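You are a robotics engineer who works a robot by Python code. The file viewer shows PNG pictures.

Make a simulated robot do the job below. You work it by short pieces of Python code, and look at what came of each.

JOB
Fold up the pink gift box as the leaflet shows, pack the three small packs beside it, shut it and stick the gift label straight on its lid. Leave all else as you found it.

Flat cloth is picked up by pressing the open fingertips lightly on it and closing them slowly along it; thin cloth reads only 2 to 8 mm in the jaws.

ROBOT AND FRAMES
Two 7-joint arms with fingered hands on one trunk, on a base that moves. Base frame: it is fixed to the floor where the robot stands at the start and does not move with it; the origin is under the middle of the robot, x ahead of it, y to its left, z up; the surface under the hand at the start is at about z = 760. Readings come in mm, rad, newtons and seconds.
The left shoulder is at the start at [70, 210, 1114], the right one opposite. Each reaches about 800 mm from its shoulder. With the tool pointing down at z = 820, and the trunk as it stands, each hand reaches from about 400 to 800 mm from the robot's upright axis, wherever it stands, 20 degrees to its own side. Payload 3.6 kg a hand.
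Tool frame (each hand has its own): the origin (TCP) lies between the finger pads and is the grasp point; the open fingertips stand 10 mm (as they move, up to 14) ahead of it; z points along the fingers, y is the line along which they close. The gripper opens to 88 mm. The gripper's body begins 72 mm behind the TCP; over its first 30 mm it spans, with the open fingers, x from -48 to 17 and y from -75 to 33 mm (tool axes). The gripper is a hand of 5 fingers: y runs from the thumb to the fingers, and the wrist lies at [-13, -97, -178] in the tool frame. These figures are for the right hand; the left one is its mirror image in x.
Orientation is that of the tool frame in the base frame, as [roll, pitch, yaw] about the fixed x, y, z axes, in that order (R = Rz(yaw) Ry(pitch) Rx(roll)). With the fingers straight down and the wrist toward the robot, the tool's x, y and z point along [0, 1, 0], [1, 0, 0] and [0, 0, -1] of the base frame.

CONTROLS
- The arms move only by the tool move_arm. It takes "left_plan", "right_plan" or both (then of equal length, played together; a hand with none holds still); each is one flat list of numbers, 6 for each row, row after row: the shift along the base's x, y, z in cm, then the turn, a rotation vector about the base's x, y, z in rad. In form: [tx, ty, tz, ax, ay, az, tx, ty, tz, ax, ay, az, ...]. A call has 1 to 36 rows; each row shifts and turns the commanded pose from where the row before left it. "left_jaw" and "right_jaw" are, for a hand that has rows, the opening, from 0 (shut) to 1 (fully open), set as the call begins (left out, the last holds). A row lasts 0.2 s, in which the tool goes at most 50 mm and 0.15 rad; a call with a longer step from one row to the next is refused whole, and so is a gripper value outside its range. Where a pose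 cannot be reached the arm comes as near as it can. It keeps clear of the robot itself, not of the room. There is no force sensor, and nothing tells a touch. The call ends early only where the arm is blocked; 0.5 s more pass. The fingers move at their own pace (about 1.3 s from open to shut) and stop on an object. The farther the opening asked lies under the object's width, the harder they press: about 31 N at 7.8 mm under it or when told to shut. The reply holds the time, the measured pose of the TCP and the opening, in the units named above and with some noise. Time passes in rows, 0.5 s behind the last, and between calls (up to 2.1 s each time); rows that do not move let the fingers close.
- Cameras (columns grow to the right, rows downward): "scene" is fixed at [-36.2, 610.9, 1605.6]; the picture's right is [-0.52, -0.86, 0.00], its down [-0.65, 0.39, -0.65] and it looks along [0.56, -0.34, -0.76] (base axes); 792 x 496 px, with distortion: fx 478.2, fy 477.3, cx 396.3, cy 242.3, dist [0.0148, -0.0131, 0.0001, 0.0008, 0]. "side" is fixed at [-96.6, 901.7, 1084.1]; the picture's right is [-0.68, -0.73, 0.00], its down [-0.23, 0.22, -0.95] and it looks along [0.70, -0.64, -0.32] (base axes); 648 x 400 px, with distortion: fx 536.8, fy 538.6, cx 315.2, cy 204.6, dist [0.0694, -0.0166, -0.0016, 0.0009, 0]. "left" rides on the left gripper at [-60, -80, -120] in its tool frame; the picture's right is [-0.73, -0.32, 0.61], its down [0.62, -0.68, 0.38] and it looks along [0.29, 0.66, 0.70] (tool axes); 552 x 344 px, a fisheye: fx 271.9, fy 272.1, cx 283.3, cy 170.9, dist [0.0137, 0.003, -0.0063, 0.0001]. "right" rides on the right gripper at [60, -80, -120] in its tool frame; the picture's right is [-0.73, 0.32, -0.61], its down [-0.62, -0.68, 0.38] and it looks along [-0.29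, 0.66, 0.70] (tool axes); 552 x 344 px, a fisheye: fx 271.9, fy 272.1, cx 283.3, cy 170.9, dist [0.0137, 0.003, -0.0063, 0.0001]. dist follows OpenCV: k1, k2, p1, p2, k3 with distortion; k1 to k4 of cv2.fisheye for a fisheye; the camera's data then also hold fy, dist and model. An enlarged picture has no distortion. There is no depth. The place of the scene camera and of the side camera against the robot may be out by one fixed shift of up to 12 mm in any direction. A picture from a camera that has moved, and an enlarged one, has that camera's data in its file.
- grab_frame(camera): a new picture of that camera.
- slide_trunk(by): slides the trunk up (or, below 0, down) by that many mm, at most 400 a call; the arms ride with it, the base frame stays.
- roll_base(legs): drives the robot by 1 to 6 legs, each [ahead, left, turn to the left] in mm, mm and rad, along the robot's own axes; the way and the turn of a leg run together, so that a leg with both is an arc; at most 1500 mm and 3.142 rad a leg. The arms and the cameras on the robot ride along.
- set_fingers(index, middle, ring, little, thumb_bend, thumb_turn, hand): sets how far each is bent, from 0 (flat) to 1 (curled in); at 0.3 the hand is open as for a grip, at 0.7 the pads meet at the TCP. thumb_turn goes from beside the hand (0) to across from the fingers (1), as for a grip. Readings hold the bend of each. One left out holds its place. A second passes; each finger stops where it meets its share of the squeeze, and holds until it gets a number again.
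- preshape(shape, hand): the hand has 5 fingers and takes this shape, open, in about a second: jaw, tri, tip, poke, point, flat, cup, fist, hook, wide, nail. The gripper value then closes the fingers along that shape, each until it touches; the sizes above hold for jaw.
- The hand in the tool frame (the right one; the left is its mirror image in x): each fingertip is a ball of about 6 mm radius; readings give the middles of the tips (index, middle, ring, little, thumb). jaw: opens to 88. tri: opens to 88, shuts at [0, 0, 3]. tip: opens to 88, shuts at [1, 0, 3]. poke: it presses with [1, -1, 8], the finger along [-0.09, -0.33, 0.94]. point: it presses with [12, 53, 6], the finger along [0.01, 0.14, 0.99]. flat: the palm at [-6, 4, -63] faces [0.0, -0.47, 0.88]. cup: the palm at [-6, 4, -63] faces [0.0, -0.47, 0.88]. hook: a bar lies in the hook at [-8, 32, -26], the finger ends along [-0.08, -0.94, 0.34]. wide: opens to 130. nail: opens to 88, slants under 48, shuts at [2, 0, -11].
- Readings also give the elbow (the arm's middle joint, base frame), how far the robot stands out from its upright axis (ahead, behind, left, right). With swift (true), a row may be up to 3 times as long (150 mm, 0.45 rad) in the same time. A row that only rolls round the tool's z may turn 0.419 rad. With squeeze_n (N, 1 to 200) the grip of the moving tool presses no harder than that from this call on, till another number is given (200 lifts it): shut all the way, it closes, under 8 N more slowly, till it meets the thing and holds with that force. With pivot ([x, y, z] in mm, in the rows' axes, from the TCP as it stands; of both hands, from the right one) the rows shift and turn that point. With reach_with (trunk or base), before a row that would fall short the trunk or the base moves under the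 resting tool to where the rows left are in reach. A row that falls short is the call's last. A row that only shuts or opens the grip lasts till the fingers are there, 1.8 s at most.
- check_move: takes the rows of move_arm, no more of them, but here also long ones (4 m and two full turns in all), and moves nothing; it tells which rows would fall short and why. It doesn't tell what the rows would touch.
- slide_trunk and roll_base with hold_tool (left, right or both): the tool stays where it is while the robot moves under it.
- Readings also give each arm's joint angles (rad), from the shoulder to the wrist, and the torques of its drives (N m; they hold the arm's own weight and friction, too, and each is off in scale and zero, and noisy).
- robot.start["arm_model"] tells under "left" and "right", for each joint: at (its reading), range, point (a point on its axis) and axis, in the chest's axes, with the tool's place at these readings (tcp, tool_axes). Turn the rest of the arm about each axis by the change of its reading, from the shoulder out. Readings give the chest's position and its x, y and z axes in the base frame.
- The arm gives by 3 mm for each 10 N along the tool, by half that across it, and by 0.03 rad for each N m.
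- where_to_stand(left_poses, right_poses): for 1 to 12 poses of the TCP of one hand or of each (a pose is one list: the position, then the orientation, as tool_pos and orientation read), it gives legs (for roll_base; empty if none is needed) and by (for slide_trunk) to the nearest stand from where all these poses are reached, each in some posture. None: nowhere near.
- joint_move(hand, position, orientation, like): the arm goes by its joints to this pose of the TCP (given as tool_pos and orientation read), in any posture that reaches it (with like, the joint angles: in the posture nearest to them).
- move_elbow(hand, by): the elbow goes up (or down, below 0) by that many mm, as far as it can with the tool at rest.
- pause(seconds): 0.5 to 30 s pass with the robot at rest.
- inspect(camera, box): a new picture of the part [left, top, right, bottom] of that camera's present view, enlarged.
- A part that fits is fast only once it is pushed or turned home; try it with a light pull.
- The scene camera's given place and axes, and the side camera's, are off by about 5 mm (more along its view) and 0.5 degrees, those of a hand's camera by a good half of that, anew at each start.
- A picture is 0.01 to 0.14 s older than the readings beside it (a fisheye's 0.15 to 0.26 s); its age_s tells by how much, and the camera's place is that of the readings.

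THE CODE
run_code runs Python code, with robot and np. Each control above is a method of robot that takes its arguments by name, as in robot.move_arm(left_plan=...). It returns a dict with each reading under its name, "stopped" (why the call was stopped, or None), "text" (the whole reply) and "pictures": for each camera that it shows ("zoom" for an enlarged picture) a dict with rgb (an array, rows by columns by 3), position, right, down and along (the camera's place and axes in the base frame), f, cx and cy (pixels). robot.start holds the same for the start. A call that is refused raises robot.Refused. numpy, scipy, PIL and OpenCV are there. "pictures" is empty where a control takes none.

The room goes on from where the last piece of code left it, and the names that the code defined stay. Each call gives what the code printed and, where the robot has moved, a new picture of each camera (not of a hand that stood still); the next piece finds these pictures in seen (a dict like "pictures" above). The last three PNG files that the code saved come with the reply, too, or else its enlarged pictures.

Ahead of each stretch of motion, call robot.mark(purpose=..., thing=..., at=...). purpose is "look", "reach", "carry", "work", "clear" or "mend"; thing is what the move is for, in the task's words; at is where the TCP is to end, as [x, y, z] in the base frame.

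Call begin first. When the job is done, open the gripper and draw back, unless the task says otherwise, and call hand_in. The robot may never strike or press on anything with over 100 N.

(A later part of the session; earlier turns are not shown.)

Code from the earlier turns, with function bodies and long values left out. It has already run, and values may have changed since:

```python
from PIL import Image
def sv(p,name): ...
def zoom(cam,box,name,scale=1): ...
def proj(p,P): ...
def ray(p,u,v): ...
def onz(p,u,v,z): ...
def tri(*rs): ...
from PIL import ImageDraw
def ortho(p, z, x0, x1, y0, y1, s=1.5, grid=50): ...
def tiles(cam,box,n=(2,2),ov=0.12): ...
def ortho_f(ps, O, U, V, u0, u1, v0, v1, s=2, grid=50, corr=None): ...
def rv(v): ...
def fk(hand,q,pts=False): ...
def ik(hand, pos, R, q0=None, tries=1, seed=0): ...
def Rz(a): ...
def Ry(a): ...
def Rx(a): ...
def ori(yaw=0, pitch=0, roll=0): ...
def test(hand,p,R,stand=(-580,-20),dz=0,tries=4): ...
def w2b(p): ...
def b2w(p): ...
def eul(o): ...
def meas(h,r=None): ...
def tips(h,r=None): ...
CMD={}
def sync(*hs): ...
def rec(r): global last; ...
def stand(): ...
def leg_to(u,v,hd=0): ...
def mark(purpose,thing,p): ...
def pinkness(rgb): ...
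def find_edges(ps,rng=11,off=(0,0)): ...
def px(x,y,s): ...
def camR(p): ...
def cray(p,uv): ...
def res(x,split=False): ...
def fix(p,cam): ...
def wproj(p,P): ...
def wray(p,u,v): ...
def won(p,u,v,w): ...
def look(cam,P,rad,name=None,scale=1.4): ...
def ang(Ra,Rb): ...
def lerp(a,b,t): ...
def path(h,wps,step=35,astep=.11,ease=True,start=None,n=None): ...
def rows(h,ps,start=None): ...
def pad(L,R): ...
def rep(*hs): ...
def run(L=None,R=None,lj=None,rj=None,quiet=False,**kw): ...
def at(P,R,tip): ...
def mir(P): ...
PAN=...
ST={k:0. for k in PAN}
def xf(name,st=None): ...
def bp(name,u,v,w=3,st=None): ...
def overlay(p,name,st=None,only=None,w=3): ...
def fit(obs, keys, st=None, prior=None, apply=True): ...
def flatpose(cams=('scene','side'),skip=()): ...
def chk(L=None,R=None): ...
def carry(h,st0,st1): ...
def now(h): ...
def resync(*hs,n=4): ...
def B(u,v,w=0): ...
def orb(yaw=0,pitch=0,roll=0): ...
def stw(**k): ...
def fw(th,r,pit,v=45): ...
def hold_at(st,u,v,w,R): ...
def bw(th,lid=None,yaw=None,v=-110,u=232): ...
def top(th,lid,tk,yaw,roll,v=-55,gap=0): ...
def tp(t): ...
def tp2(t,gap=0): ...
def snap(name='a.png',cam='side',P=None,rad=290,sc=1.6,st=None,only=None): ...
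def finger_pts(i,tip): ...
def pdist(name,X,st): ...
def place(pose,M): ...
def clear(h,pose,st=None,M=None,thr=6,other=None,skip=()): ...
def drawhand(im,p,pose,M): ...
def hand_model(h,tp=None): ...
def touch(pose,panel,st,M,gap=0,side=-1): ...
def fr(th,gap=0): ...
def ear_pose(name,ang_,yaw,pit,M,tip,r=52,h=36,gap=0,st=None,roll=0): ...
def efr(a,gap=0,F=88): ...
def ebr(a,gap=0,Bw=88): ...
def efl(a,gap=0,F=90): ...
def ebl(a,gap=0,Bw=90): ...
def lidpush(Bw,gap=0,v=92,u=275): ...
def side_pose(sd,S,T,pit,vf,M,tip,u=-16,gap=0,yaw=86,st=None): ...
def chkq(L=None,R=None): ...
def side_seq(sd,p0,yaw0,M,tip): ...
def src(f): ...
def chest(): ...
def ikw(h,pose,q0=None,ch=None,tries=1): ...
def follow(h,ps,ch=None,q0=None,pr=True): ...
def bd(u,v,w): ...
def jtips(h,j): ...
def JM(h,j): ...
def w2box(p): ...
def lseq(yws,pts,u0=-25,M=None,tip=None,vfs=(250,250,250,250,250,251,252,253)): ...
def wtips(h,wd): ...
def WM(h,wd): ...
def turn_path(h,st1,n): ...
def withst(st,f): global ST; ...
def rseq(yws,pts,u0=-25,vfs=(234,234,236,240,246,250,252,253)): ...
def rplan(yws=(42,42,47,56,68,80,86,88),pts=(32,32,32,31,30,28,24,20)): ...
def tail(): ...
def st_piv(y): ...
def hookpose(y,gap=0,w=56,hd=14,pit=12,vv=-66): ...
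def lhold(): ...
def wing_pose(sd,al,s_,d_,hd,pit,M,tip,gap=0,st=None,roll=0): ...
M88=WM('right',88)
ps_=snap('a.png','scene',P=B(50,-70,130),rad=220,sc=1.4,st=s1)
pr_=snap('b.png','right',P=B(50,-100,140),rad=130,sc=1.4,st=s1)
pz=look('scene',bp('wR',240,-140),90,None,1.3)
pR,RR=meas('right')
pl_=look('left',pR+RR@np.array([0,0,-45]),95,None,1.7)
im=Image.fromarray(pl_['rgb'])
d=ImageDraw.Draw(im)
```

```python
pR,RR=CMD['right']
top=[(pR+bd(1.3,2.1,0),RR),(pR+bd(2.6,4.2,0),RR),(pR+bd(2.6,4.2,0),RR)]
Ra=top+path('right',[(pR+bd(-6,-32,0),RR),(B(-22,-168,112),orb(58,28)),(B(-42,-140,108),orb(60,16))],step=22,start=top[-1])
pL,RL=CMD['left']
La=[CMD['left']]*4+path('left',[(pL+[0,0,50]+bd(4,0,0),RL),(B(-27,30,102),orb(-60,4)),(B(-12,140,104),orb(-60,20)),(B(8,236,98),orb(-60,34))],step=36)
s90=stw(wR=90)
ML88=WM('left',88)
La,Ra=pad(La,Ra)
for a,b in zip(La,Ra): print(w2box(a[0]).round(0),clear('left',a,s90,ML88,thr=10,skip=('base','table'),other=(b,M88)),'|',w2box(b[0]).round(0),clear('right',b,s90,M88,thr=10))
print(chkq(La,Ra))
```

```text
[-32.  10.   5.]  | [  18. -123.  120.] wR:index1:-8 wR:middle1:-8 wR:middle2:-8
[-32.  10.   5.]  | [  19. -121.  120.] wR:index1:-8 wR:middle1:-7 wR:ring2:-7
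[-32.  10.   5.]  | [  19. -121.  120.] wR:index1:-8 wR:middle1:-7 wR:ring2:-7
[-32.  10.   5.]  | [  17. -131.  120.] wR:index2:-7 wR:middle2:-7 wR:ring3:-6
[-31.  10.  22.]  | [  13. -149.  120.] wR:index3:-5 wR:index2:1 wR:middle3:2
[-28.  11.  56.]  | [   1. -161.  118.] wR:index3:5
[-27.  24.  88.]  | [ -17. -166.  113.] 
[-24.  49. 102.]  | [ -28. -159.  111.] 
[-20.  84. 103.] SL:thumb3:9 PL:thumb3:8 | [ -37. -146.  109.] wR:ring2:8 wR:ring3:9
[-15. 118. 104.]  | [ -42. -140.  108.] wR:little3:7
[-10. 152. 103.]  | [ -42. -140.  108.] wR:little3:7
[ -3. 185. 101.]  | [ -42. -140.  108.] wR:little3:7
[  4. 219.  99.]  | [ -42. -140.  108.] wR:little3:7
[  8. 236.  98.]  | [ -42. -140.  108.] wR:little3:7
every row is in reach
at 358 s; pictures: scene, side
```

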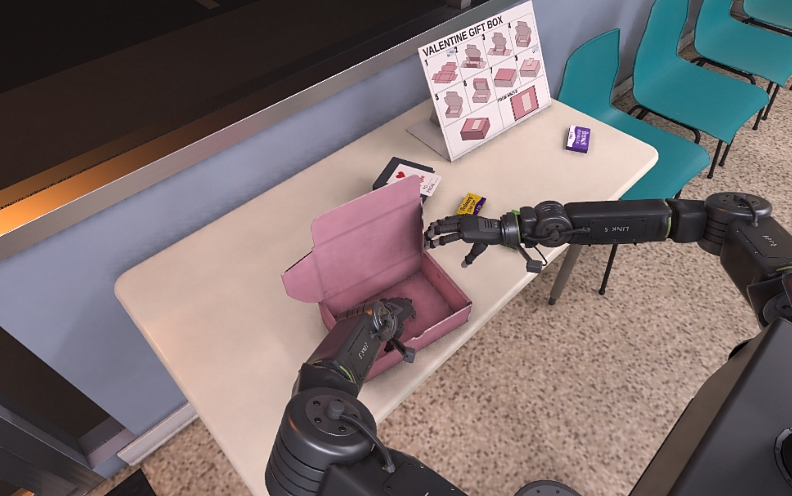

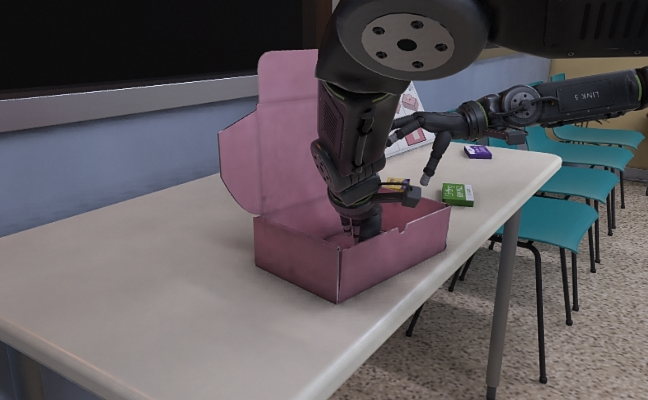

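```python
Ra=top+path('right',[(pR+bd(-8,-36,0),RR),(B(-28,-168,112),orb(58,24))],step=20,start=top[-1])
La=[CMD['left']]*5+path('left',[(pL+[0,0,50]+bd(4,0,0),RL),(B(-27,30,104),orb(-60,4)),(B(-12,140,106),orb(-60,20)),(B(8,236,98),orb(-60,34))],step=36)
t=chkq(La,Ra);print(t)
if 'every' in t:
    mark('work','right lid wing of the pink gift box',top[-1][0])
    r=run(La,Ra)
    ST['wR']=90
    ps_=snap('a.png','scene',P=B(40,0,110),rad=260,sc=1.6)
    pr_=snap('b.png','right',P=B(50,-60,140),rad=150,sc=1.5)
    pl_=snap('c.png','left',P=B(50,0,140),rad=200,sc=1.5)
```

```text
every row is in reach
left pos [ -1.1 206.3  95.8] err [ 1.9  0.5 -2.2] aerr [-0.4 -0.1 -0.2] w 86.6 q [ 1.22  0.72 -1.47  0.84 -0.33  1.06  1.42] tq [13.35, 1.65, 5.09, 1.06, 0.56, 0.08, 0.03]
   tips(tool) [[-5.5, 47.1, 2.6], [9.5, 50.2, 3.1], [23.4, 50.4, 0.2], [36.0, 48.0, -16.5], [0.1, -49.6, 1.0]] bend [0.31, 0.3, 0.3, 0.3, 0.28, 0.97]
   tips(W) [[6.6, 166.4, 120.3], [21.7, 168.5, 121.6], [34.4, 174.3, 124.1], [42.7, 189.2, 136.6], [-14.0, 244.6, 67.0]]
right pos [-116.3 -185.3  111.2] err [-0.2 -1.6 -0.8] aerr [ 0.6 -0.   0. ] w 87.6 q [ 0.82  1.18 -1.09  1.98 -1.74  0.4   2.96] tq [8.85, 5.14, 6.07, 1.01, 0.21, -0.58, 0.02]
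   tips(tool) [[5.2, 47.8, 3.1], [-9.5, 50.3, 4.3], [-23.0, 50.0, 0.3], [-36.1, 49.0, -17.3], [0.3, -49.4, 1.7]] bend [0.31, 0.3, 0.3, 0.3, 0.29, 0.97]
   tips(W) [[-89.4, -149.1, 128.3], [-76.8, -157.1, 128.1], [-68.2, -167.7, 131.5], [-64.2, -182.7, 147.0], [-146.8, -217.3, 89.2]]
at 362 s; pictures: scene, right, left, side, a.png, b.png, c.png
```

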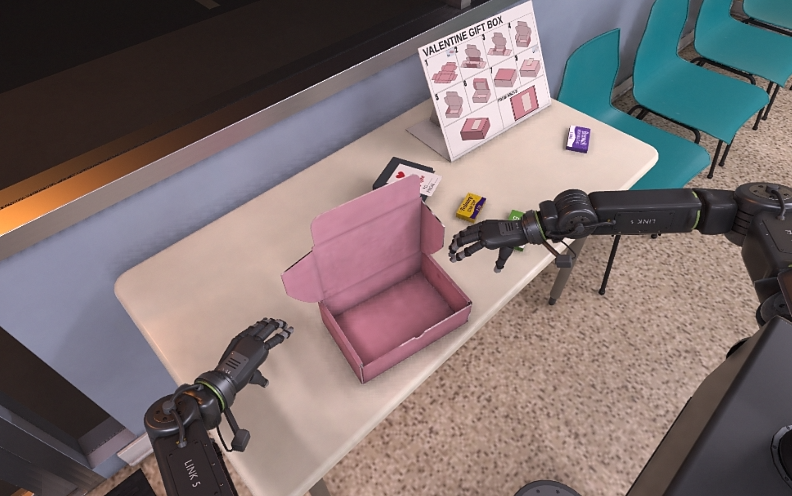

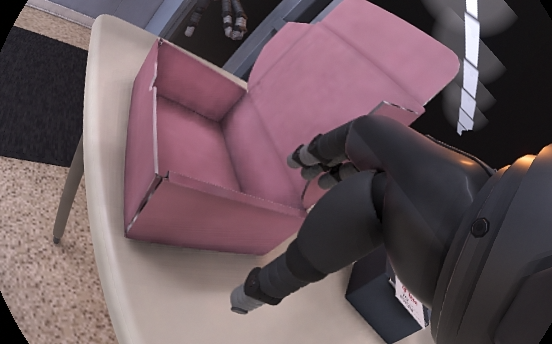

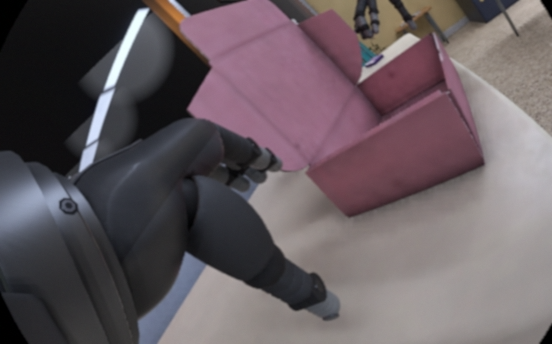

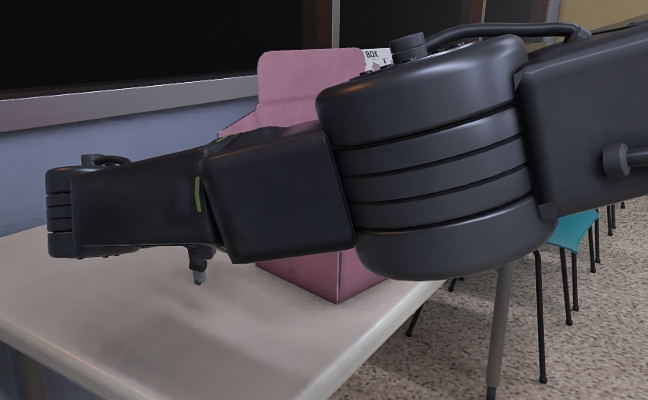

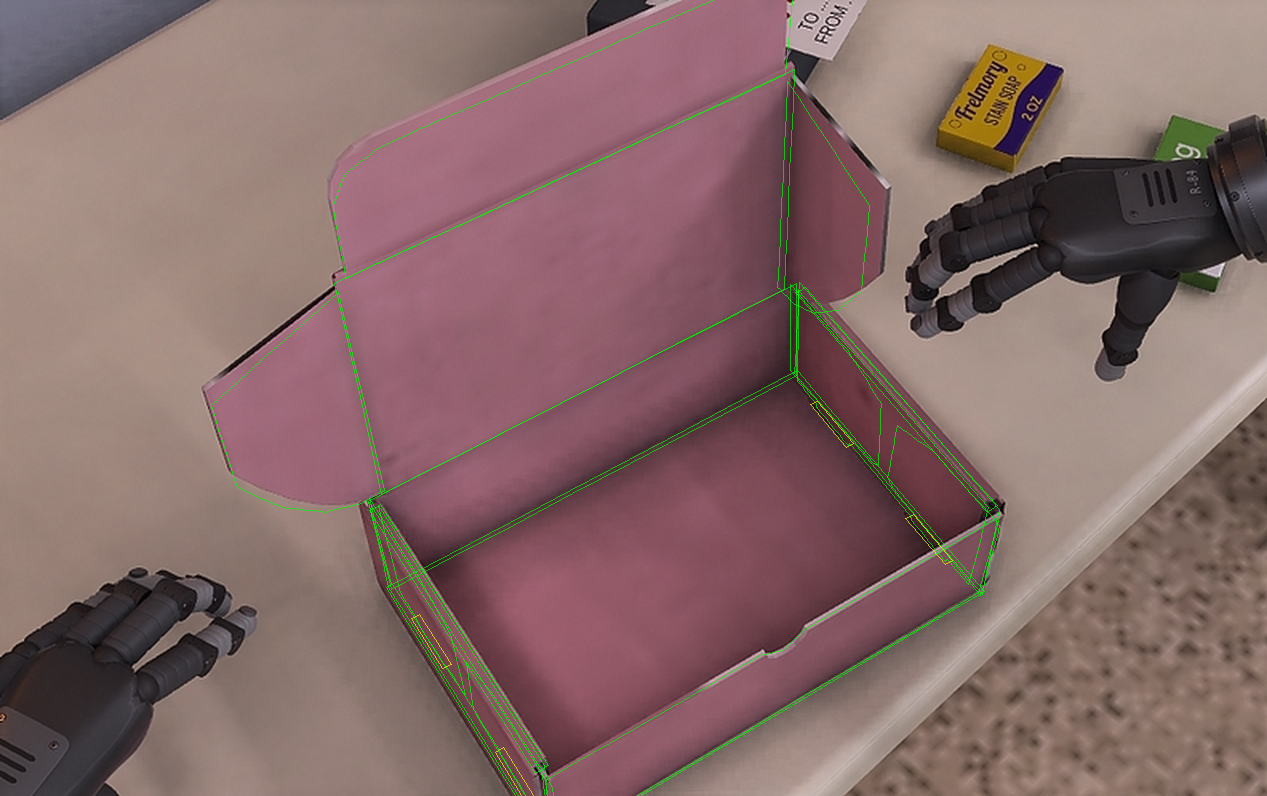

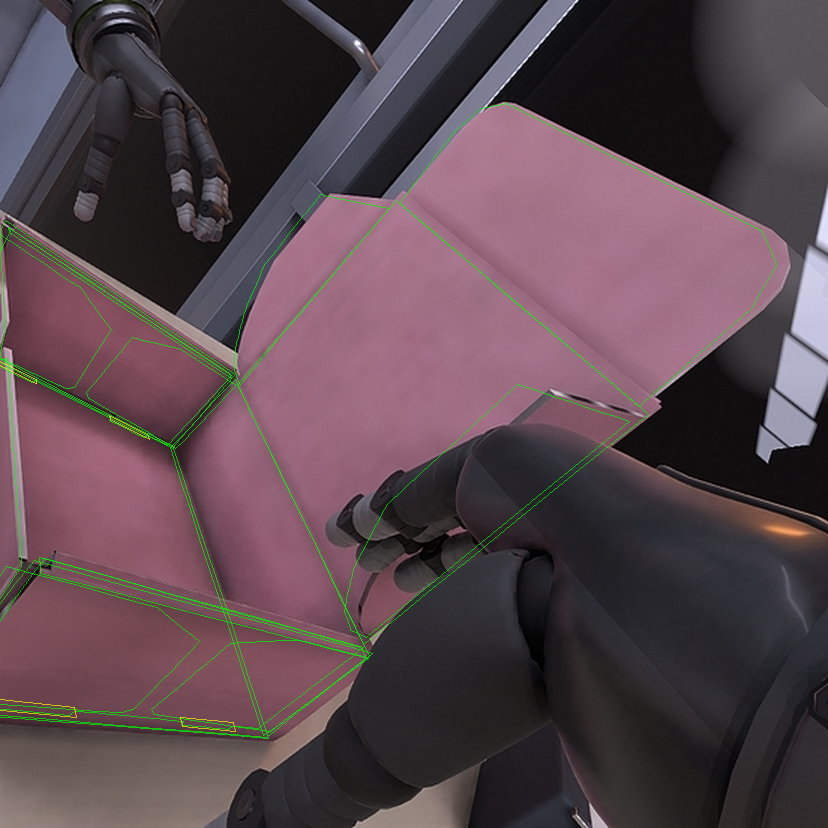

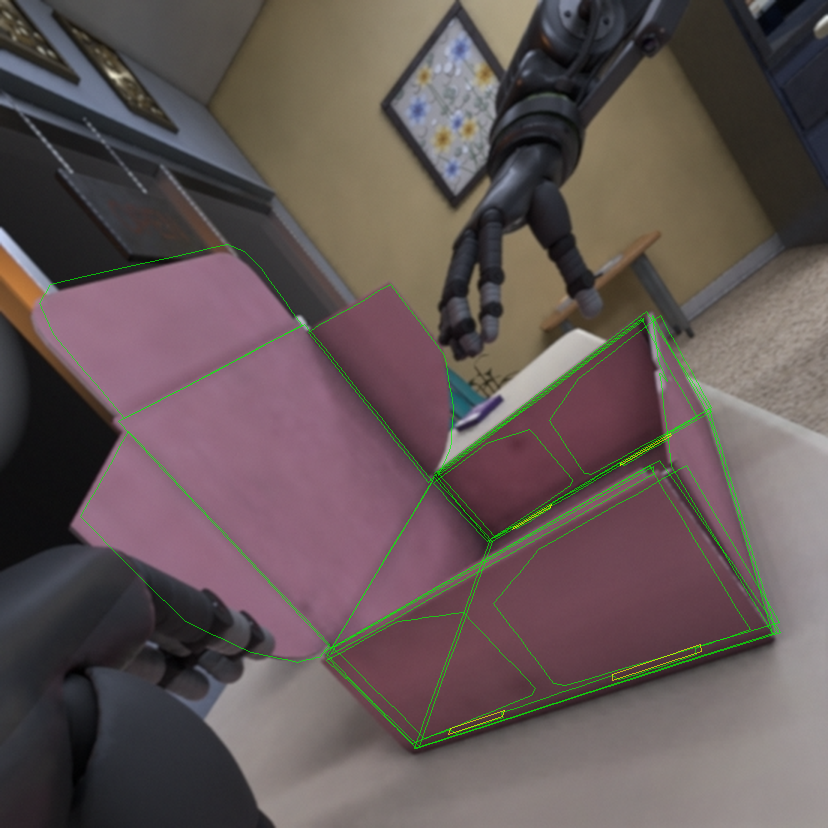

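```python
def wtri(obs):
    A=np.zeros((3,3));b=np.zeros(3)
    R_=[wray(p,*q) for p,q in obs]
    for o,d in R_:
        M=np.eye(3)-np.outer(d,d);A+=M;b+=M@o
    X=np.linalg.solve(A,b);return X,[round(float(np.linalg.norm(np.cross(X-o,d))),1) for o,d in R_]
z1=look('scene',B(50,-115,150),110,'a.png',1.3)
z2=look('right',B(50,-115,205),60,'b.png',1.3)
z3=look('left',B(50,-115,150),110,'c.png',1.5)
```

```text
at 362 s; pictures: a.png, b.png, c.png
```

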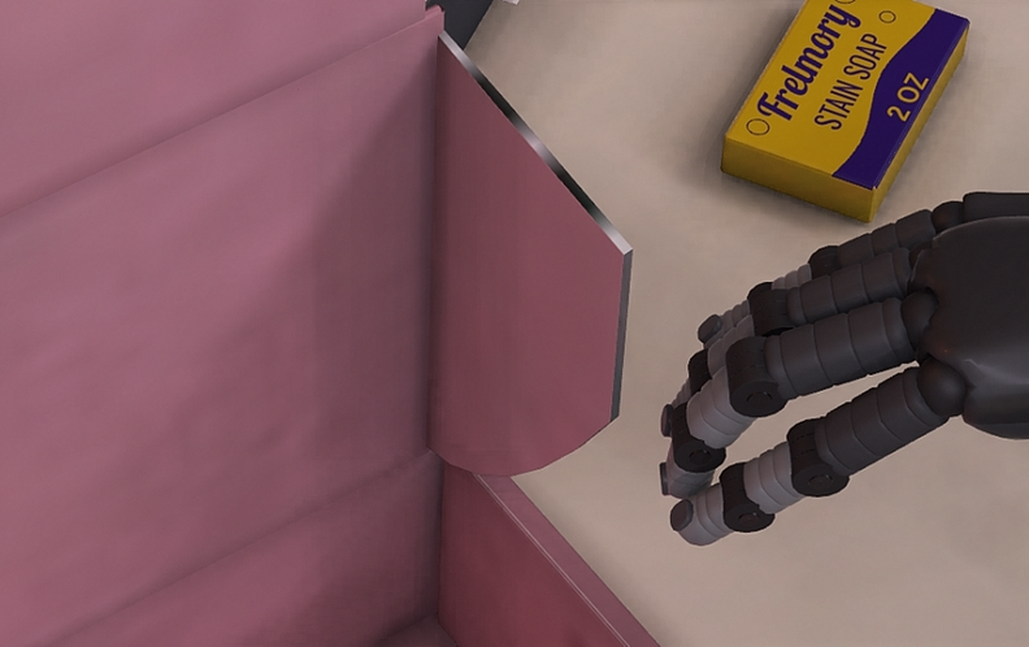

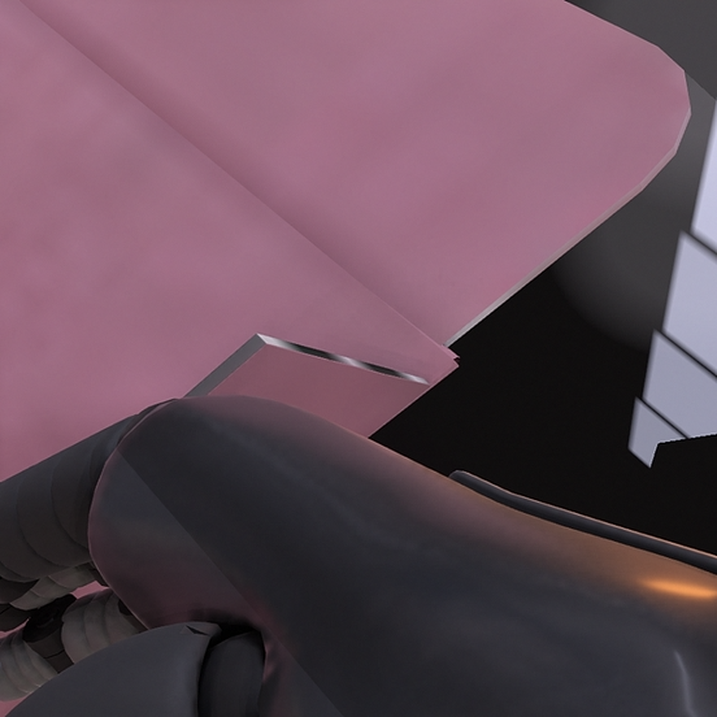

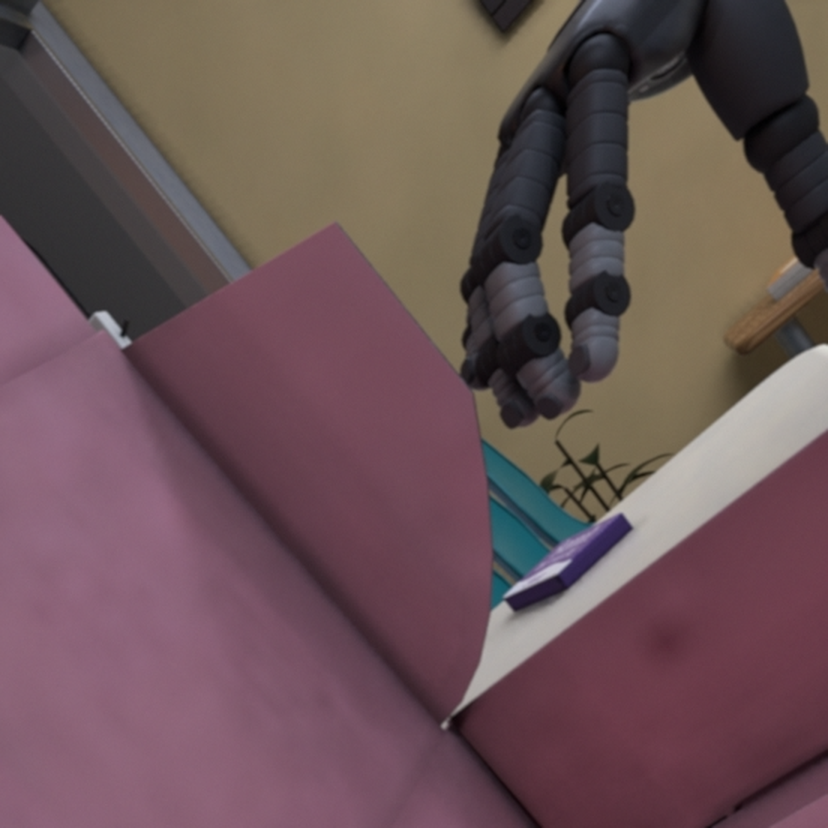

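```python
a,e=wtri([(z1,(623,254)),(z2,(258,334)),(z3,(338,223))]);print('outer top inner',w2box(a).round(1),e)
b,e=wtri([(z1,(439,38)),(z3,(127,347))]);print('crease top inner',w2box(b).round(1),e)
c,e=wtri([(z1,(611,421)),(z3,(473,392))]);print('outer low inner',w2box(c).round(1),e)
d_,e=wtri([(z1,(428,447)),(z3,(444,720))]);print('crease bottom',w2box(d_).round(1),e)
for q in [(480,482),(627,645),(478,474),(512,478),(660,645)]:
    print(q,[w2box(won(z1,*q,w)).round(1).tolist() for w in (76,79)])
```

```text
outer top inner [  20.  -118.9  202.7] [0.4, 1.9, 1.8]
crease top inner [  82.2 -111.5  222.3] [0.1, 0.1]
outer low inner [  19.3 -119.7  144.7] [0.3, 0.3]
crease bottom [  79.1 -111.3   79.1] [0.1, 0.1]
(480, 482) [[64.6, -117.4, 76.0], [62.6, -115.9, 79.0]]
(627, 645) [[2.8, -118.3, 76.0], [1.1, -116.8, 79.0]]
(478, 474) [[67.0, -118.5, 76.0], [65.0, -117.0, 79.0]]
(512, 478) [[61.2, -125.0, 76.0], [59.3, -123.5, 79.0]]
(660, 645) [[-1.6, -125.1, 76.0], [-3.3, -123.6, 79.0]]
at 362 s; pictures: none, as the robot has not moved
```

```python
for k,sg in (('wL',1),('wR',-1)):
    par,hp,ax,poly=PAN[k];PAN[k]=(par,(0,sg*112.7),ax,poly)
ST.update(wR=83,wL=2)
def wing_pose(sd,al,s_,d_,hd,pit,M,tip,gap=0,st=None,roll=0):
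    s=dict(st or ST);s['w'+sd]=al;sg=1 if sd=='L' else -1
    R=Rz(s['yaw'])@ori(-sg*hd,pit,roll)
    return touch(at(bp('w'+sd,152+s_,sg*(112.7+d_),-6.5,s),R,tip),'w'+sd,s,M,gap),s
c,Rc_=chest();ch2=(c+[85,0,0],Rc_)
print('right hold, after roll');follow('right',[CMD['right'],(B(-35,-100,100),orb(60,8)),(B(-25,-30,5),orb(60,1))],ch2)
print('left wing, after roll');follow('left',[(B(100,240,96),orb(-62,38)),(B(80,190,96),orb(-62,38)),(B(22,162,117),orb(-66,38)),(B(15,120,120),orb(-54,38))],ch2)
lg=leg_to(-546,-5,0);print(lg)
mark('reach','left lid wing of the pink gift box',CMD['left'][0]+[85,0,0])
r=rec(robot.roll_base(legs=[lg],hold_tool='right'))
resync('left','right',n=2);rep('left','right');print(stand())
```

```text
right hold, after roll
e=0 m=0.23 q=[-0.08, 0.62, 0.07, 2.29, -2.0, 1.1, 2.74] el=[-466. -395.  108.]
e=8 m=0.02 q=[0.23, 0.53, -0.29, 2.24, -2.28, 1.39, 2.98] el=[-385. -363.  103.]
e=0 m=0.02 q=[0.26, 0.24, -0.47, 1.94, -2.61, 1.39, 2.91] el=[-374. -277.   74.]
left wing, after roll
e=0 m=0.27 q=[1.23, 0.64, -1.56, 0.72, -0.18, 1.14, 1.32] el=[-231.  366.  272.]
e=0 m=0.53 q=[1.22, 0.76, -1.57, 1.09, -0.19, 0.89, 1.35] el=[-251.  395.  275.]
e=0 m=0.65 q=[1.24, 0.93, -1.6, 1.45, -0.23, 0.77, 1.39] el=[-283.  433.  291.]
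e=0 m=0.76 q=[1.22, 0.98, -1.61, 1.75, -0.21, 0.32, 1.43] el=[-297.  444.  291.]
[85.1961342565297, -0.42327919634628536, -0.00525658343439514]
left pos [ 86.8 204.5  95.8] err [-0.9 -1.7 -0.1] aerr [-0.  -0.  -0.1] w 86.6 q [ 1.22  0.72 -1.47  0.84 -0.33  1.07  1.42] tq [13.63, 2.55, 5.1, 1.5, 0.59, 0.05, 0.05]
   tips(tool) [[-5.5, 47.1, 2.6], [9.5, 50.2, 3.1], [23.4, 50.4, 0.2], [36.0, 48.0, -16.5], [0.1, -49.6, 1.0]] bend [0.31, 0.3, 0.3, 0.3, 0.28, 0.97]
   tips(W) [[94.3, 164.5, 120.2], [109.5, 166.5, 121.5], [122.2, 172.3, 124.0], [130.6, 187.1, 136.4], [74.1, 242.9, 67.1]]
right pos [-112.3 -183.8  112. ] err [ 0.9 -0.9 -0.3] aerr [-0.1 -0.  -0.1] w 87.6 q [ 0.    1.14 -0.27  2.28 -1.96  0.59  3.02] tq [5.74, 6.82, 4.79, 1.9, 0.09, -0.54, 0.09]
   tips(tool) [[5.2, 47.8, 3.1], [-9.5, 50.3, 4.3], [-23.0, 50.0, 0.3], [-36.1, 49.0, -17.3], [0.3, -49.4, 1.7]] bend [0.31, 0.3, 0.3, 0.3, 0.29, 0.97]
   tips(W) [[-85.2, -147.8, 129.1], [-72.6, -155.9, 128.9], [-64.1, -166.6, 132.4], [-60.2, -181.7, 147.9], [-143.0, -215.6, 90.0]]
(np.float64(-547.7608644059636), np.float64(-5.847338799983547), np.float64(0.18658848642306047))
at 365 s; pictures: scene, left, side
```

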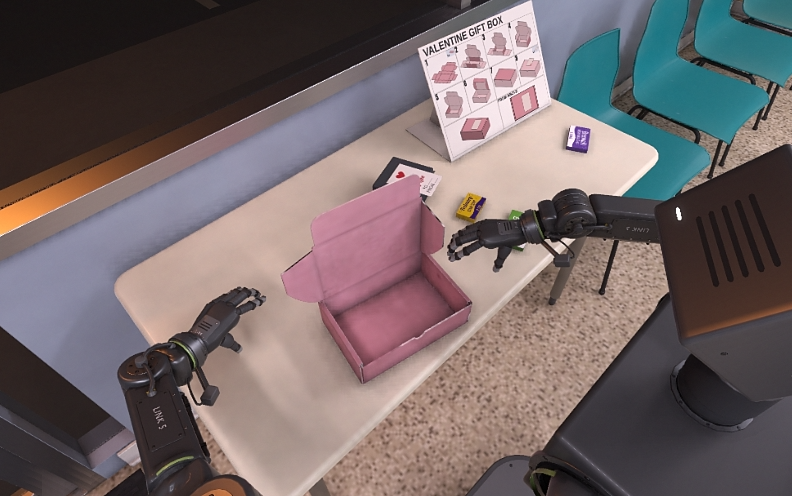

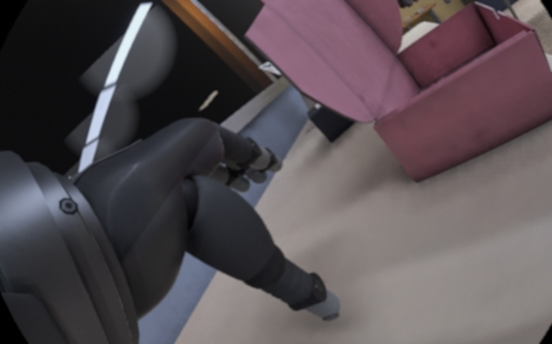

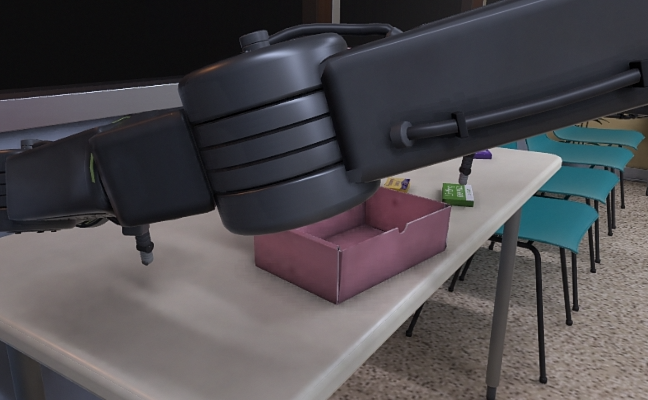

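```python
for (u_,v_,hd,pt) in [(-25,-30,60,1),(-35,-25,72,1),(-42,-22,84,1),(-30,-10,72,1)]:
    H_=(B(u_,v_,5),orb(hd,pt))
    Ra=path('right',[(B(-46,-140,110),orb((58+hd)/2+4,16)),(B(u_-8,v_-28,104),orb(hd,5)),(B(u_,v_,70),H_[1]),H_],step=34)
    print(u_,v_,hd,chkq(None,Ra)[:140]);print('    ',[c for c in [clear('right',p,ST,M88,thr=12,skip=('base','table')) for p in Ra] if c])
```

```text
-25 -30 60 right hand would fall short: row 4, 5 (row 4: joint 6, 7 at its end (1 is at the shoulder); short by 8.0 mm and 0.017 rad; another posture o
     ['wR:ring3:8 wR:ring2:9', 'wR:little3:7 wR:little2:9']
-35 -25 72 every row is in reach
     ['wR:ring3:9 wR:ring2:10', 'wR:little3:6 wR:little2:10 wR:ring2:11']
-42 -22 84 every row is in reach
     ['wR:ring3:9 wR:ring2:10', 'wR:little3:7 wR:ring2:11 wR:little2:11', 'wR:little3:10 wR:little2:10']
-30 -10 72 every row is in reach
     ['wR:ring3:9 wR:ring2:10', 'wR:little3:6 wR:little2:9']
at 365 s; pictures: scene, side
```

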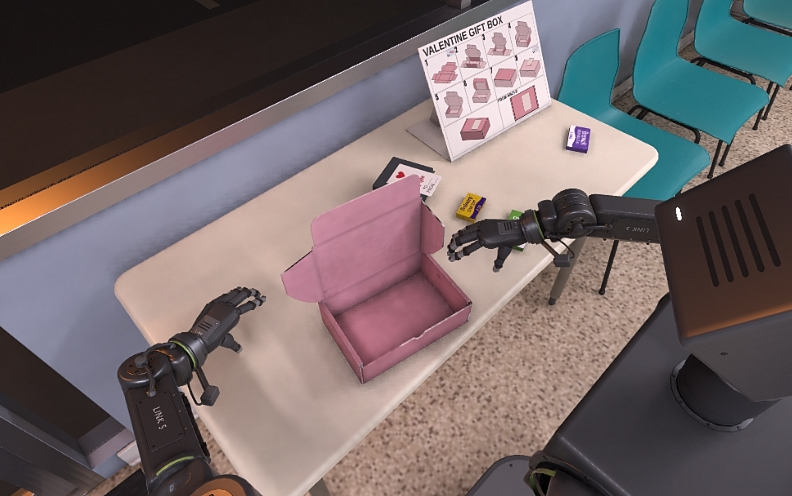

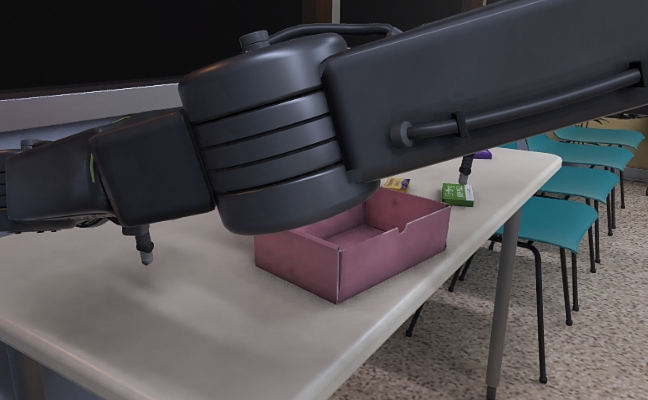

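```python
HR=(B(-34,-24,5),orb(72,1))
Ra=path('right',[(B(-52,-148,110),orb(68,16)),(B(-48,-62,104),orb(72,5)),(B(-34,-24,72),HR[1]),(B(-34,-24,22),HR[1])],step=32)+[(B(-34,-24,11),HR[1]),HR]
tL88=wtips('left',88)
schedL=[(2,50,37,66,38),(14,51,39,66,38),(28,54,41,67,38),(45,60,45,68,38),(65,67,49,69,38),(85,72,50,68,38),(105,74,51,63,38),(120,75,51,58,38),(132,75,51,54,38)]
stB=stw(B=88,lid=3)
wsL=[wing_pose('L',*a,ML88,tL88[0],st=stB) for a in schedL]
for p,s in wsL: print(s['wL'],w2box(p[0]).round(0),'ix',w2box(p[0]+p[1]@tL88[0]).round(0),clear('left',p,s,ML88,other=(HR,M88),thr=4))
w0=wsL[0][0]
La=path('left',[(w0[0]+bd(19,34,0),w0[1]),(w0[0]+bd(15,3,0),w0[1])],step=16)
La,Ra=pad([CMD['left']]*3+La,Ra)
for a,b in zip(La,Ra): print(w2box(a[0]).round(0),clear('left',a,ST,ML88,thr=12),'|',w2box(b[0]).round(0),clear('right',b,ST,M88,thr=10,skip=('base','table')))
Lb=path('left',[a for a,_ in wsL],step=15,start=La[-1])
print(chkq(La+Lb,Ra))
```

```text
2 [ 89. 189.  96.] ix [100. 150. 124.] wL:index1:0 wL:index2:2
14 [ 73. 192.  96.] ix [ 85. 154. 125.] wL:index1:0 wL:index2:0
28 [ 58. 191.  99.] ix [ 69. 153. 128.] wL:index2:0 wL:index3:0 wL:index1:1
45 [ 44. 189. 105.] ix [ 55. 150. 133.] wL:index3:0 wL:index2:2
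65 [ 30. 179. 112.] ix [ 40. 140. 140.] wL:index3:0
85 [ 21. 163. 116.] ix [ 32. 125. 145.] wL:index3:0
105 [ 16. 145. 118.] ix [ 30. 107. 147.] wL:index3:0 wL:middle3:2
120 [ 15. 131. 120.] ix [ 32.  95. 148.] wL:middle3:0 wL:index3:1 wL:ring3:2
132 [ 16. 121. 120.] ix [ 36.  86. 148.] wL:middle3:0 wL:ring3:0 wL:middle2:3
[ 97. 254.  96.]  | [ -32. -162.  112.] 
[ 97. 254.  96.]  | [ -44. -153.  111.] 
[ 97. 254.  96.]  | [ -51. -136.  109.] 
[ 99. 248.  96.]  | [ -50. -104.  107.] 
[103. 236.  96.]  | [-48. -72. 105.] 
[107. 224.  96.]  | [-42. -46.  91.] 
[106. 211.  96.]  | [-34. -24.  70.] 
[104. 198.  96.]  | [-34. -24.  38.] 
[104. 192.  96.]  | [-34. -24.  22.] 
[104. 192.  96.]  | [-34. -24.  11.] 
[104. 192.  96.]  | [-34. -24.   5.] 
every row is in reach
at 365 s; pictures: scene, side
```

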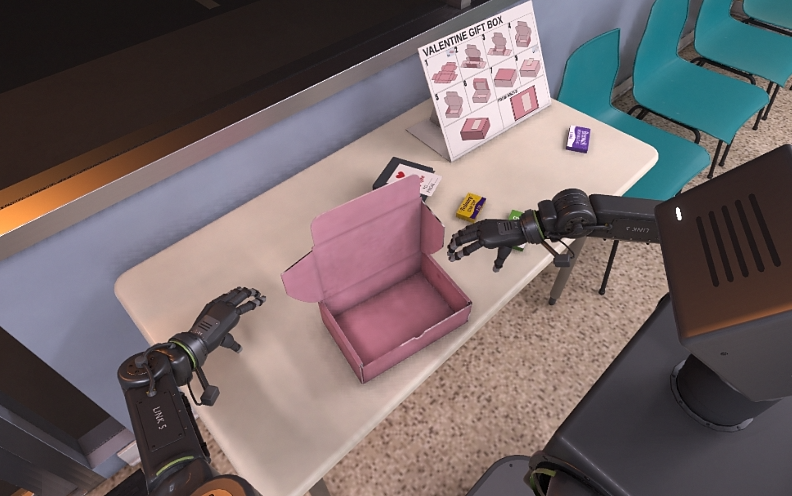

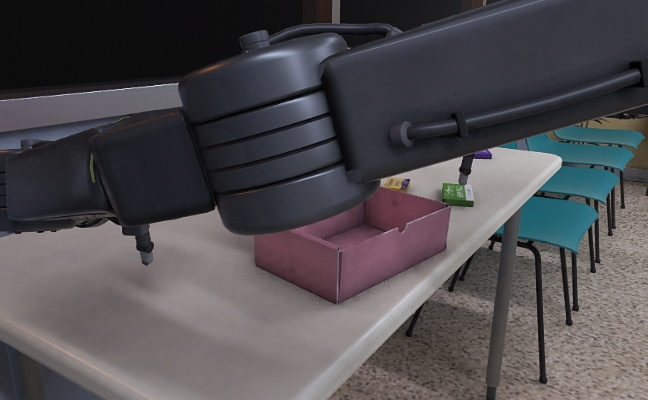

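```python
mark('reach','left lid wing of the pink gift box',La[-1][0])
r=run(La,Ra)
e=meas('right')[0]-CMD['right'][0]
print(w2box(meas('right')[0]).round(1),e.round(1))
if not r['stopped'] and 3.0<e[2]<9 and np.hypot(*e[:2])<7:
    Lb=path('left',[a for a,_ in wsL],step=15)
    mark('work','left lid wing of the pink gift box',Lb[-1][0])
    r=run(Lb);rep('right')
s1=stw(wL=126)
ps_=snap('a.png','scene',P=B(50,40,130),rad=220,sc=1.4,st=s1)
pr_=snap('b.png','right',P=B(50,100,140),rad=130,sc=1.4,st=s1)
pl_=snap('c.png','left',P=B(50,100,140),rad=130,sc=1.4,st=s1)
```

```text
left pos [ 80.3 141.1  95.5] err [-2.  -3.  -0.2] aerr [-0.3 -0.1  0.2] w 86.6 q [ 1.19  0.62 -1.45  0.84 -0.31  1.07  1.39] tq [13.93, 1.15, 5.13, 1.4, 0.61, 0.22, 0.0]
   tips(tool) [[-5.5, 47.1, 2.6], [9.5, 50.2, 3.1], [23.4, 50.4, 0.2], [36.0, 48.0, -16.5], [0.1, -49.6, 1.0]] bend [0.31, 0.3, 0.3, 0.3, 0.28, 0.97]
   tips(W) [[83.7, 102.3, 122.7], [99.0, 103.0, 124.2], [112.1, 107.7, 126.6], [121.6, 122.5, 138.2], [71.7, 178.4, 64.0]]
right pos [-94.2 -41.3  12.2] err [ 0.1 -0.1  7.2] aerr [ 0.6 -0.6  0.2] w 88.1 q [ 0.47  0.49 -0.76  1.92 -2.31  1.21  2.95] tq [3.51, 3.01, 0.51, -0.92, -0.29, 0.94, -0.05]
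   tips(tool) [[5.2, 47.8, 3.1], [-8.6, 50.3, 2.6], [-23.0, 50.0, 0.3], [-36.1, 49.0, -17.3], [0.0, -50.9, 1.3]] bend [0.31, 0.3, 0.3, 0.3, 0.29, 0.97]
   tips(W) [[-75.6, 3.1, 10.7], [-62.3, -1.4, 11.3], [-49.9, -8.7, 13.6], [-39.3, -16.3, 31.3], [-118.7, -85.8, 9.3]]
[-33.9 -24.1  12.2] [ 0.1 -0.1  7.2]
left pos [-16.5  93.  119.1] err [ 0.2  1.2 -0.4] aerr [-0.3 -0.3 -0. ] w 89.5 q [ 1.13  0.99 -1.5   1.76 -0.38  0.33  1.56] tq [9.82, 1.12, 6.63, 2.45, 0.24, -0.04, -0.01]
   tips(tool) [[-5.8, 50.6, 0.6], [9.5, 50.2, 3.1], [23.4, 50.4, 0.2], [36.0, 48.0, -16.5], [0.1, -49.6, 1.0]] bend [0.3, 0.3, 0.3, 0.3, 0.29, 0.97]
   tips(W) [[-5.0, 54.2, 150.0], [9.4, 59.5, 147.9], [21.3, 66.8, 150.3], [27.6, 83.2, 162.0], [-32.4, 127.8, 87.6]]
right pos [-94.  -40.2  11. ] err [0.3 1.  6. ] aerr [ 0.5 -0.5  0.3] w 88.1 q [ 0.48  0.49 -0.76  1.92 -2.31  1.22  2.95] tq [3.73, 2.75, 0.79, -0.77, -0.3, 0.74, 0.01]
   tips(tool) [[4.7, 44.5, 3.6], [-8.6, 50.3, 2.6], [-23.0, 50.0, 0.3], [-36.1, 49.0, -17.3], [0.3, -49.8, 0.9]] bend [0.34, 0.31, 0.3, 0.3, 0.37, 0.97]
   tips(W) [[-76.6, 1.1, 8.7], [-62.2, -0.3, 9.9], [-49.8, -7.5, 12.3], [-39.1, -15.2, 29.9], [-118.3, -83.7, 8.7]]
at 370 s; pictures: scene, right, left, side, a.png, b.png, c.png
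```

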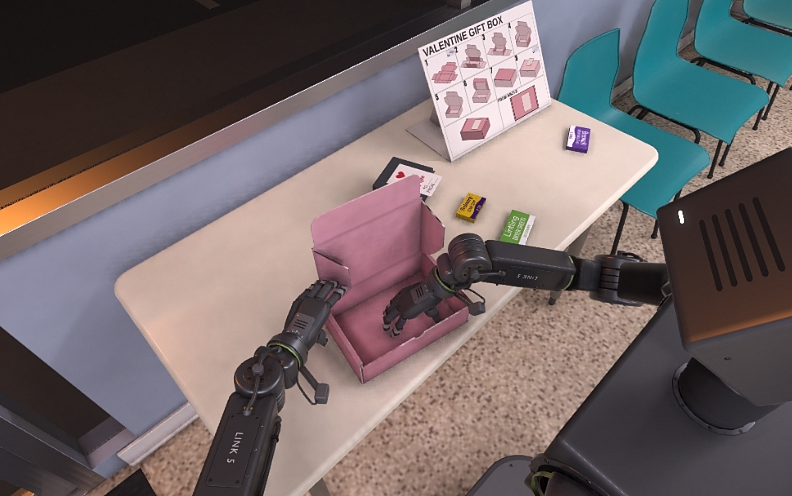

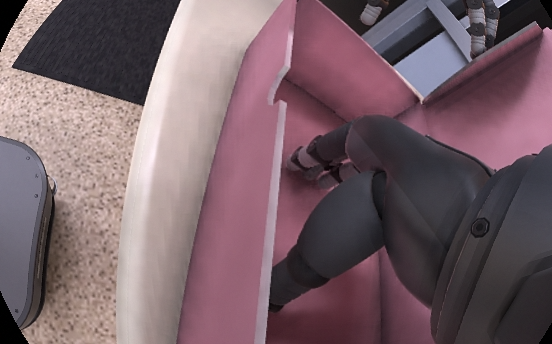

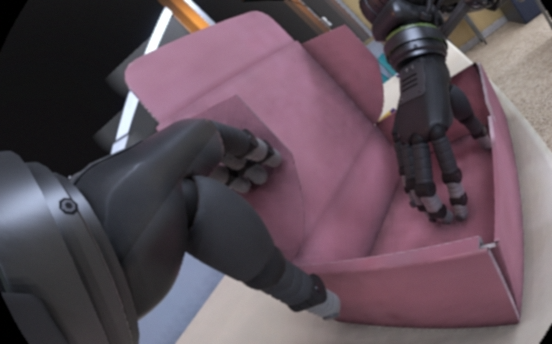

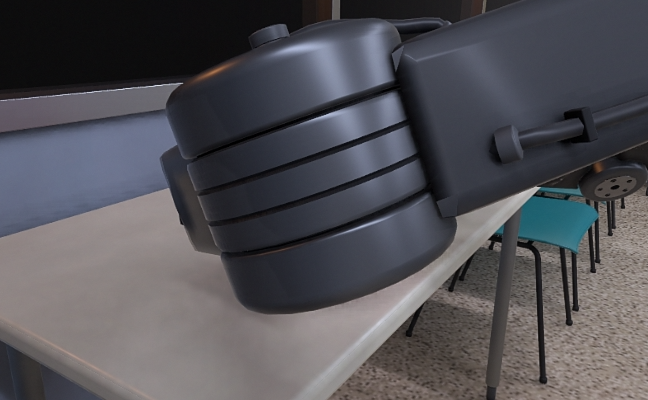

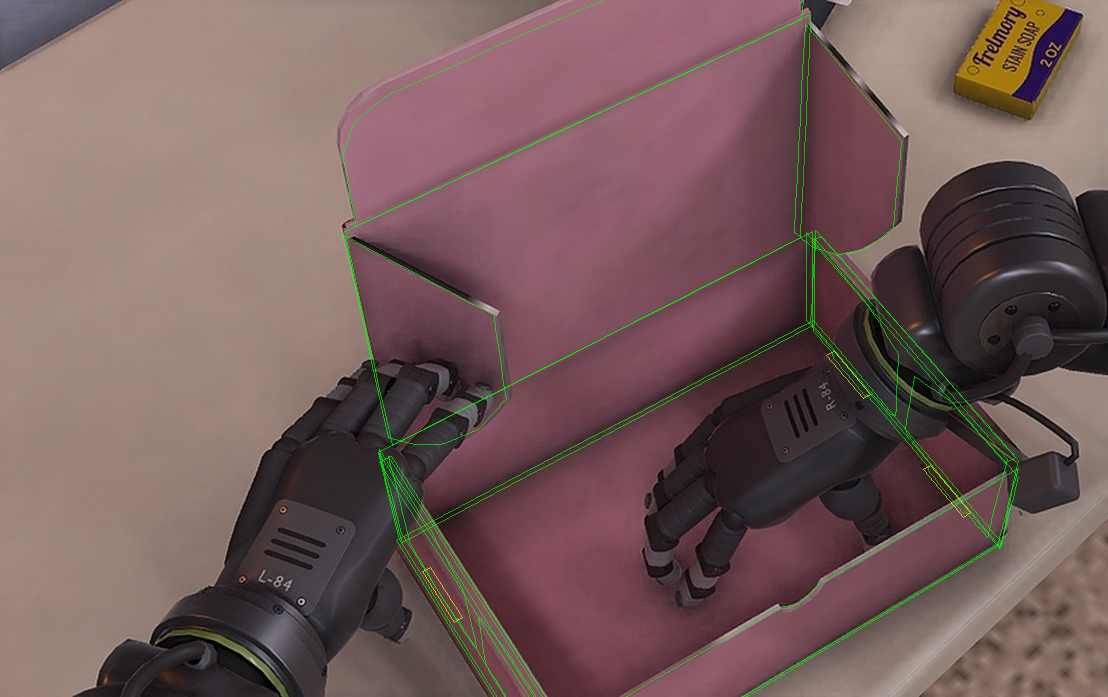

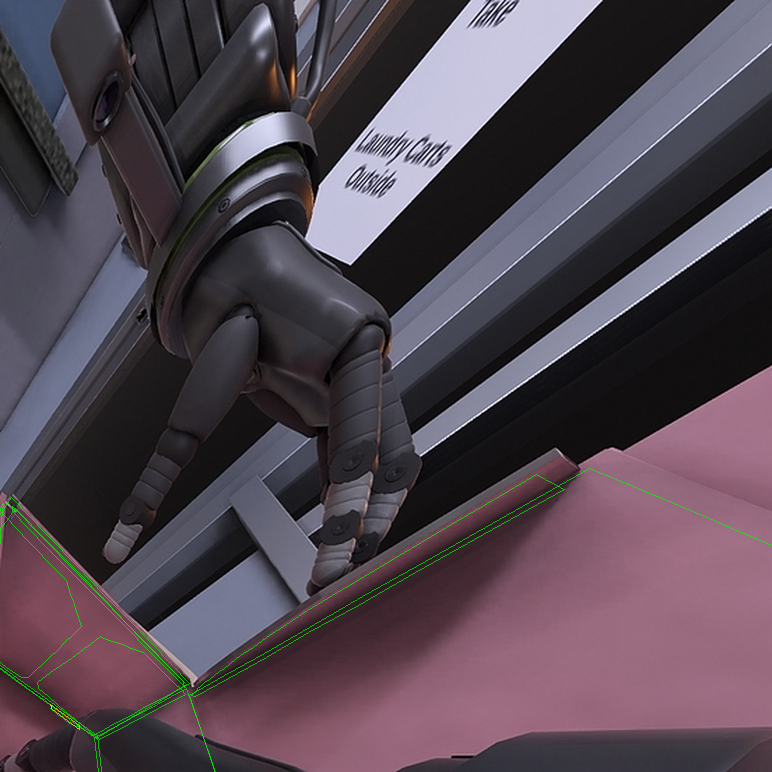

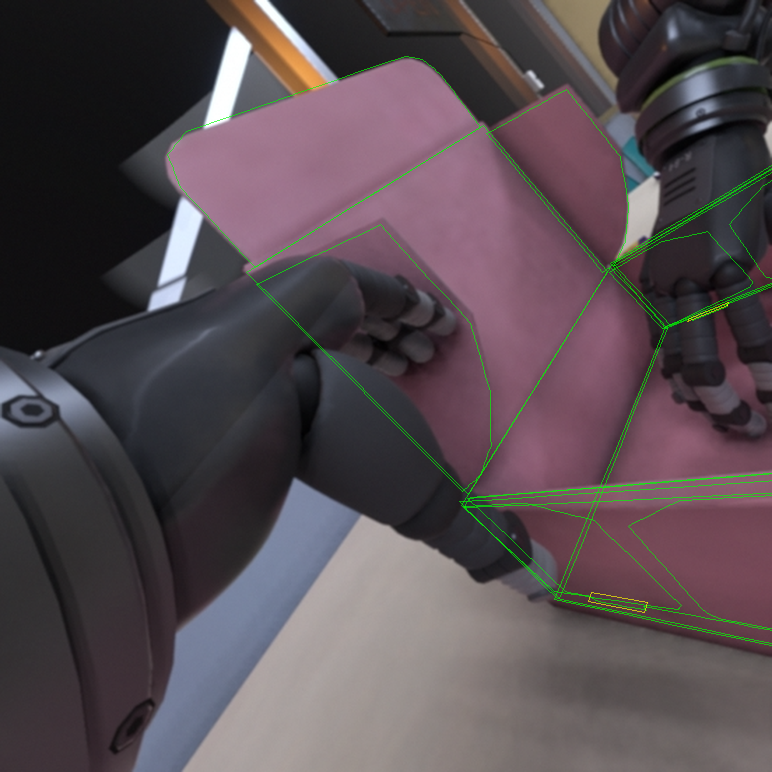

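```python
ST['wL']=90
def tuck_pose(th,p,v=42,hd=-6,V=(12,-59.5),lid=None):
    s=stw(tuck=th) if lid is None else stw(tuck=th,lid=lid)
    E=bp('tuck',374,v,1.5,s);R=Rz(s['yaw'])@ori(hd,p,0)
    return (E-R@np.array([8,V[0],V[1]]),R),s
ML30=WM('left',30);MLW=WM('left',130)
ph1=[tuck_pose(th,p,lid=2.5) for th,p in [(3,14),(3,24),(14,35),(25,46),(36,57),(46,66)]]
ph2=[tuck_pose(th,p,V=(14,-60),lid=2.5) for th,p in [(52,66),(64,66),(78,66),(92,66),(104,67)]]
for p,s in ph1: print(s['tuck'],w2box(p[0]).round(0),clear('left',p,s,ML30,other=(HR,M88),thr=5))
for p,s in ph2: print(s['tuck'],w2box(p[0]).round(0),clear('left',p,s,MLW,other=(HR,M88),thr=5))
pL,RL=CMD['left']
top=[(pL+bd(1.7,-2.3,0),RL),(pL+bd(3.5,-4.6,0),RL),(pL+bd(3.5,-4.6,0),RL)]
e0=ph1[0][0]
La=top+path('left',[(pL+bd(-8,42,4),RL),(B(8,176,190),orb(-42,30)),(B(30,150,275),orb(-24,20)),(e0[0]+bd(-2,30,84),orb(-9,15)),(e0[0]+bd(-2,4,72),e0[1])],step=36,start=top[-1])
Lb=path('left',[a for a,_ in ph1],step=22,start=La[-1]);Lc=path('left',[a for a,_ in ph2],step=12,start=Lb[-1])
print([clear('left',p,ST,ML88 if i<7 else ML30,thr=10) for i,p in enumerate(La)][4:])
print(len(La),len(Lb),len(Lc),chkq(La+Lb+Lc))
```

```text
3 [ 85.  34. 235.] tuck:palm:-5 tuck:little1:1 tuck:index1:2
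3 [ 96.  33. 237.] lid:thumb3:-0 tuck:palm:-4 tuck:thumb3:1 tuck:little1:1
14 [ 94.  32. 238.] lid:thumb3:-1 tuck:palm:-4 tuck:little1:1 tuck:thumb3:1
25 [ 91.  30. 240.] lid:thumb3:-2 tuck:palm:-5 tuck:little1:0 tuck:thumb3:1
36 [ 89.  30. 241.] lid:thumb3:-3 tuck:palm:-5 tuck:little1:-0 tuck:thumb3:1
46 [ 86.  29. 241.] lid:thumb3:-4 tuck:palm:-6 tuck:little1:-1 tuck:thumb3:2
52 [ 81.  29. 233.] tuck:palm:-7 tuck:little1:-3 tuck:index1:1
64 [ 73.  29. 221.] tuck:palm:-8 tuck:little1:-3 tuck:index1:1
78 [ 67.  29. 205.] tuck:palm:-8 tuck:little1:-3 tuck:index1:1
92 [ 66.  29. 189.] tuck:palm:-8 tuck:little1:-3 tuck:index1:0
104 [ 68.  29. 175.] tuck:palm:-8 tuck:little1:-4 tuck:index1:-0
['wL:index3:9', '', '', '', '', '', '', 'tuck:index3:1 tuck:middle3:8', '', 'tuck:thumb3:9', 'tuck:thumb3:7']
15 13 7 every row is in reach
at 370 s; pictures: scene, side
```

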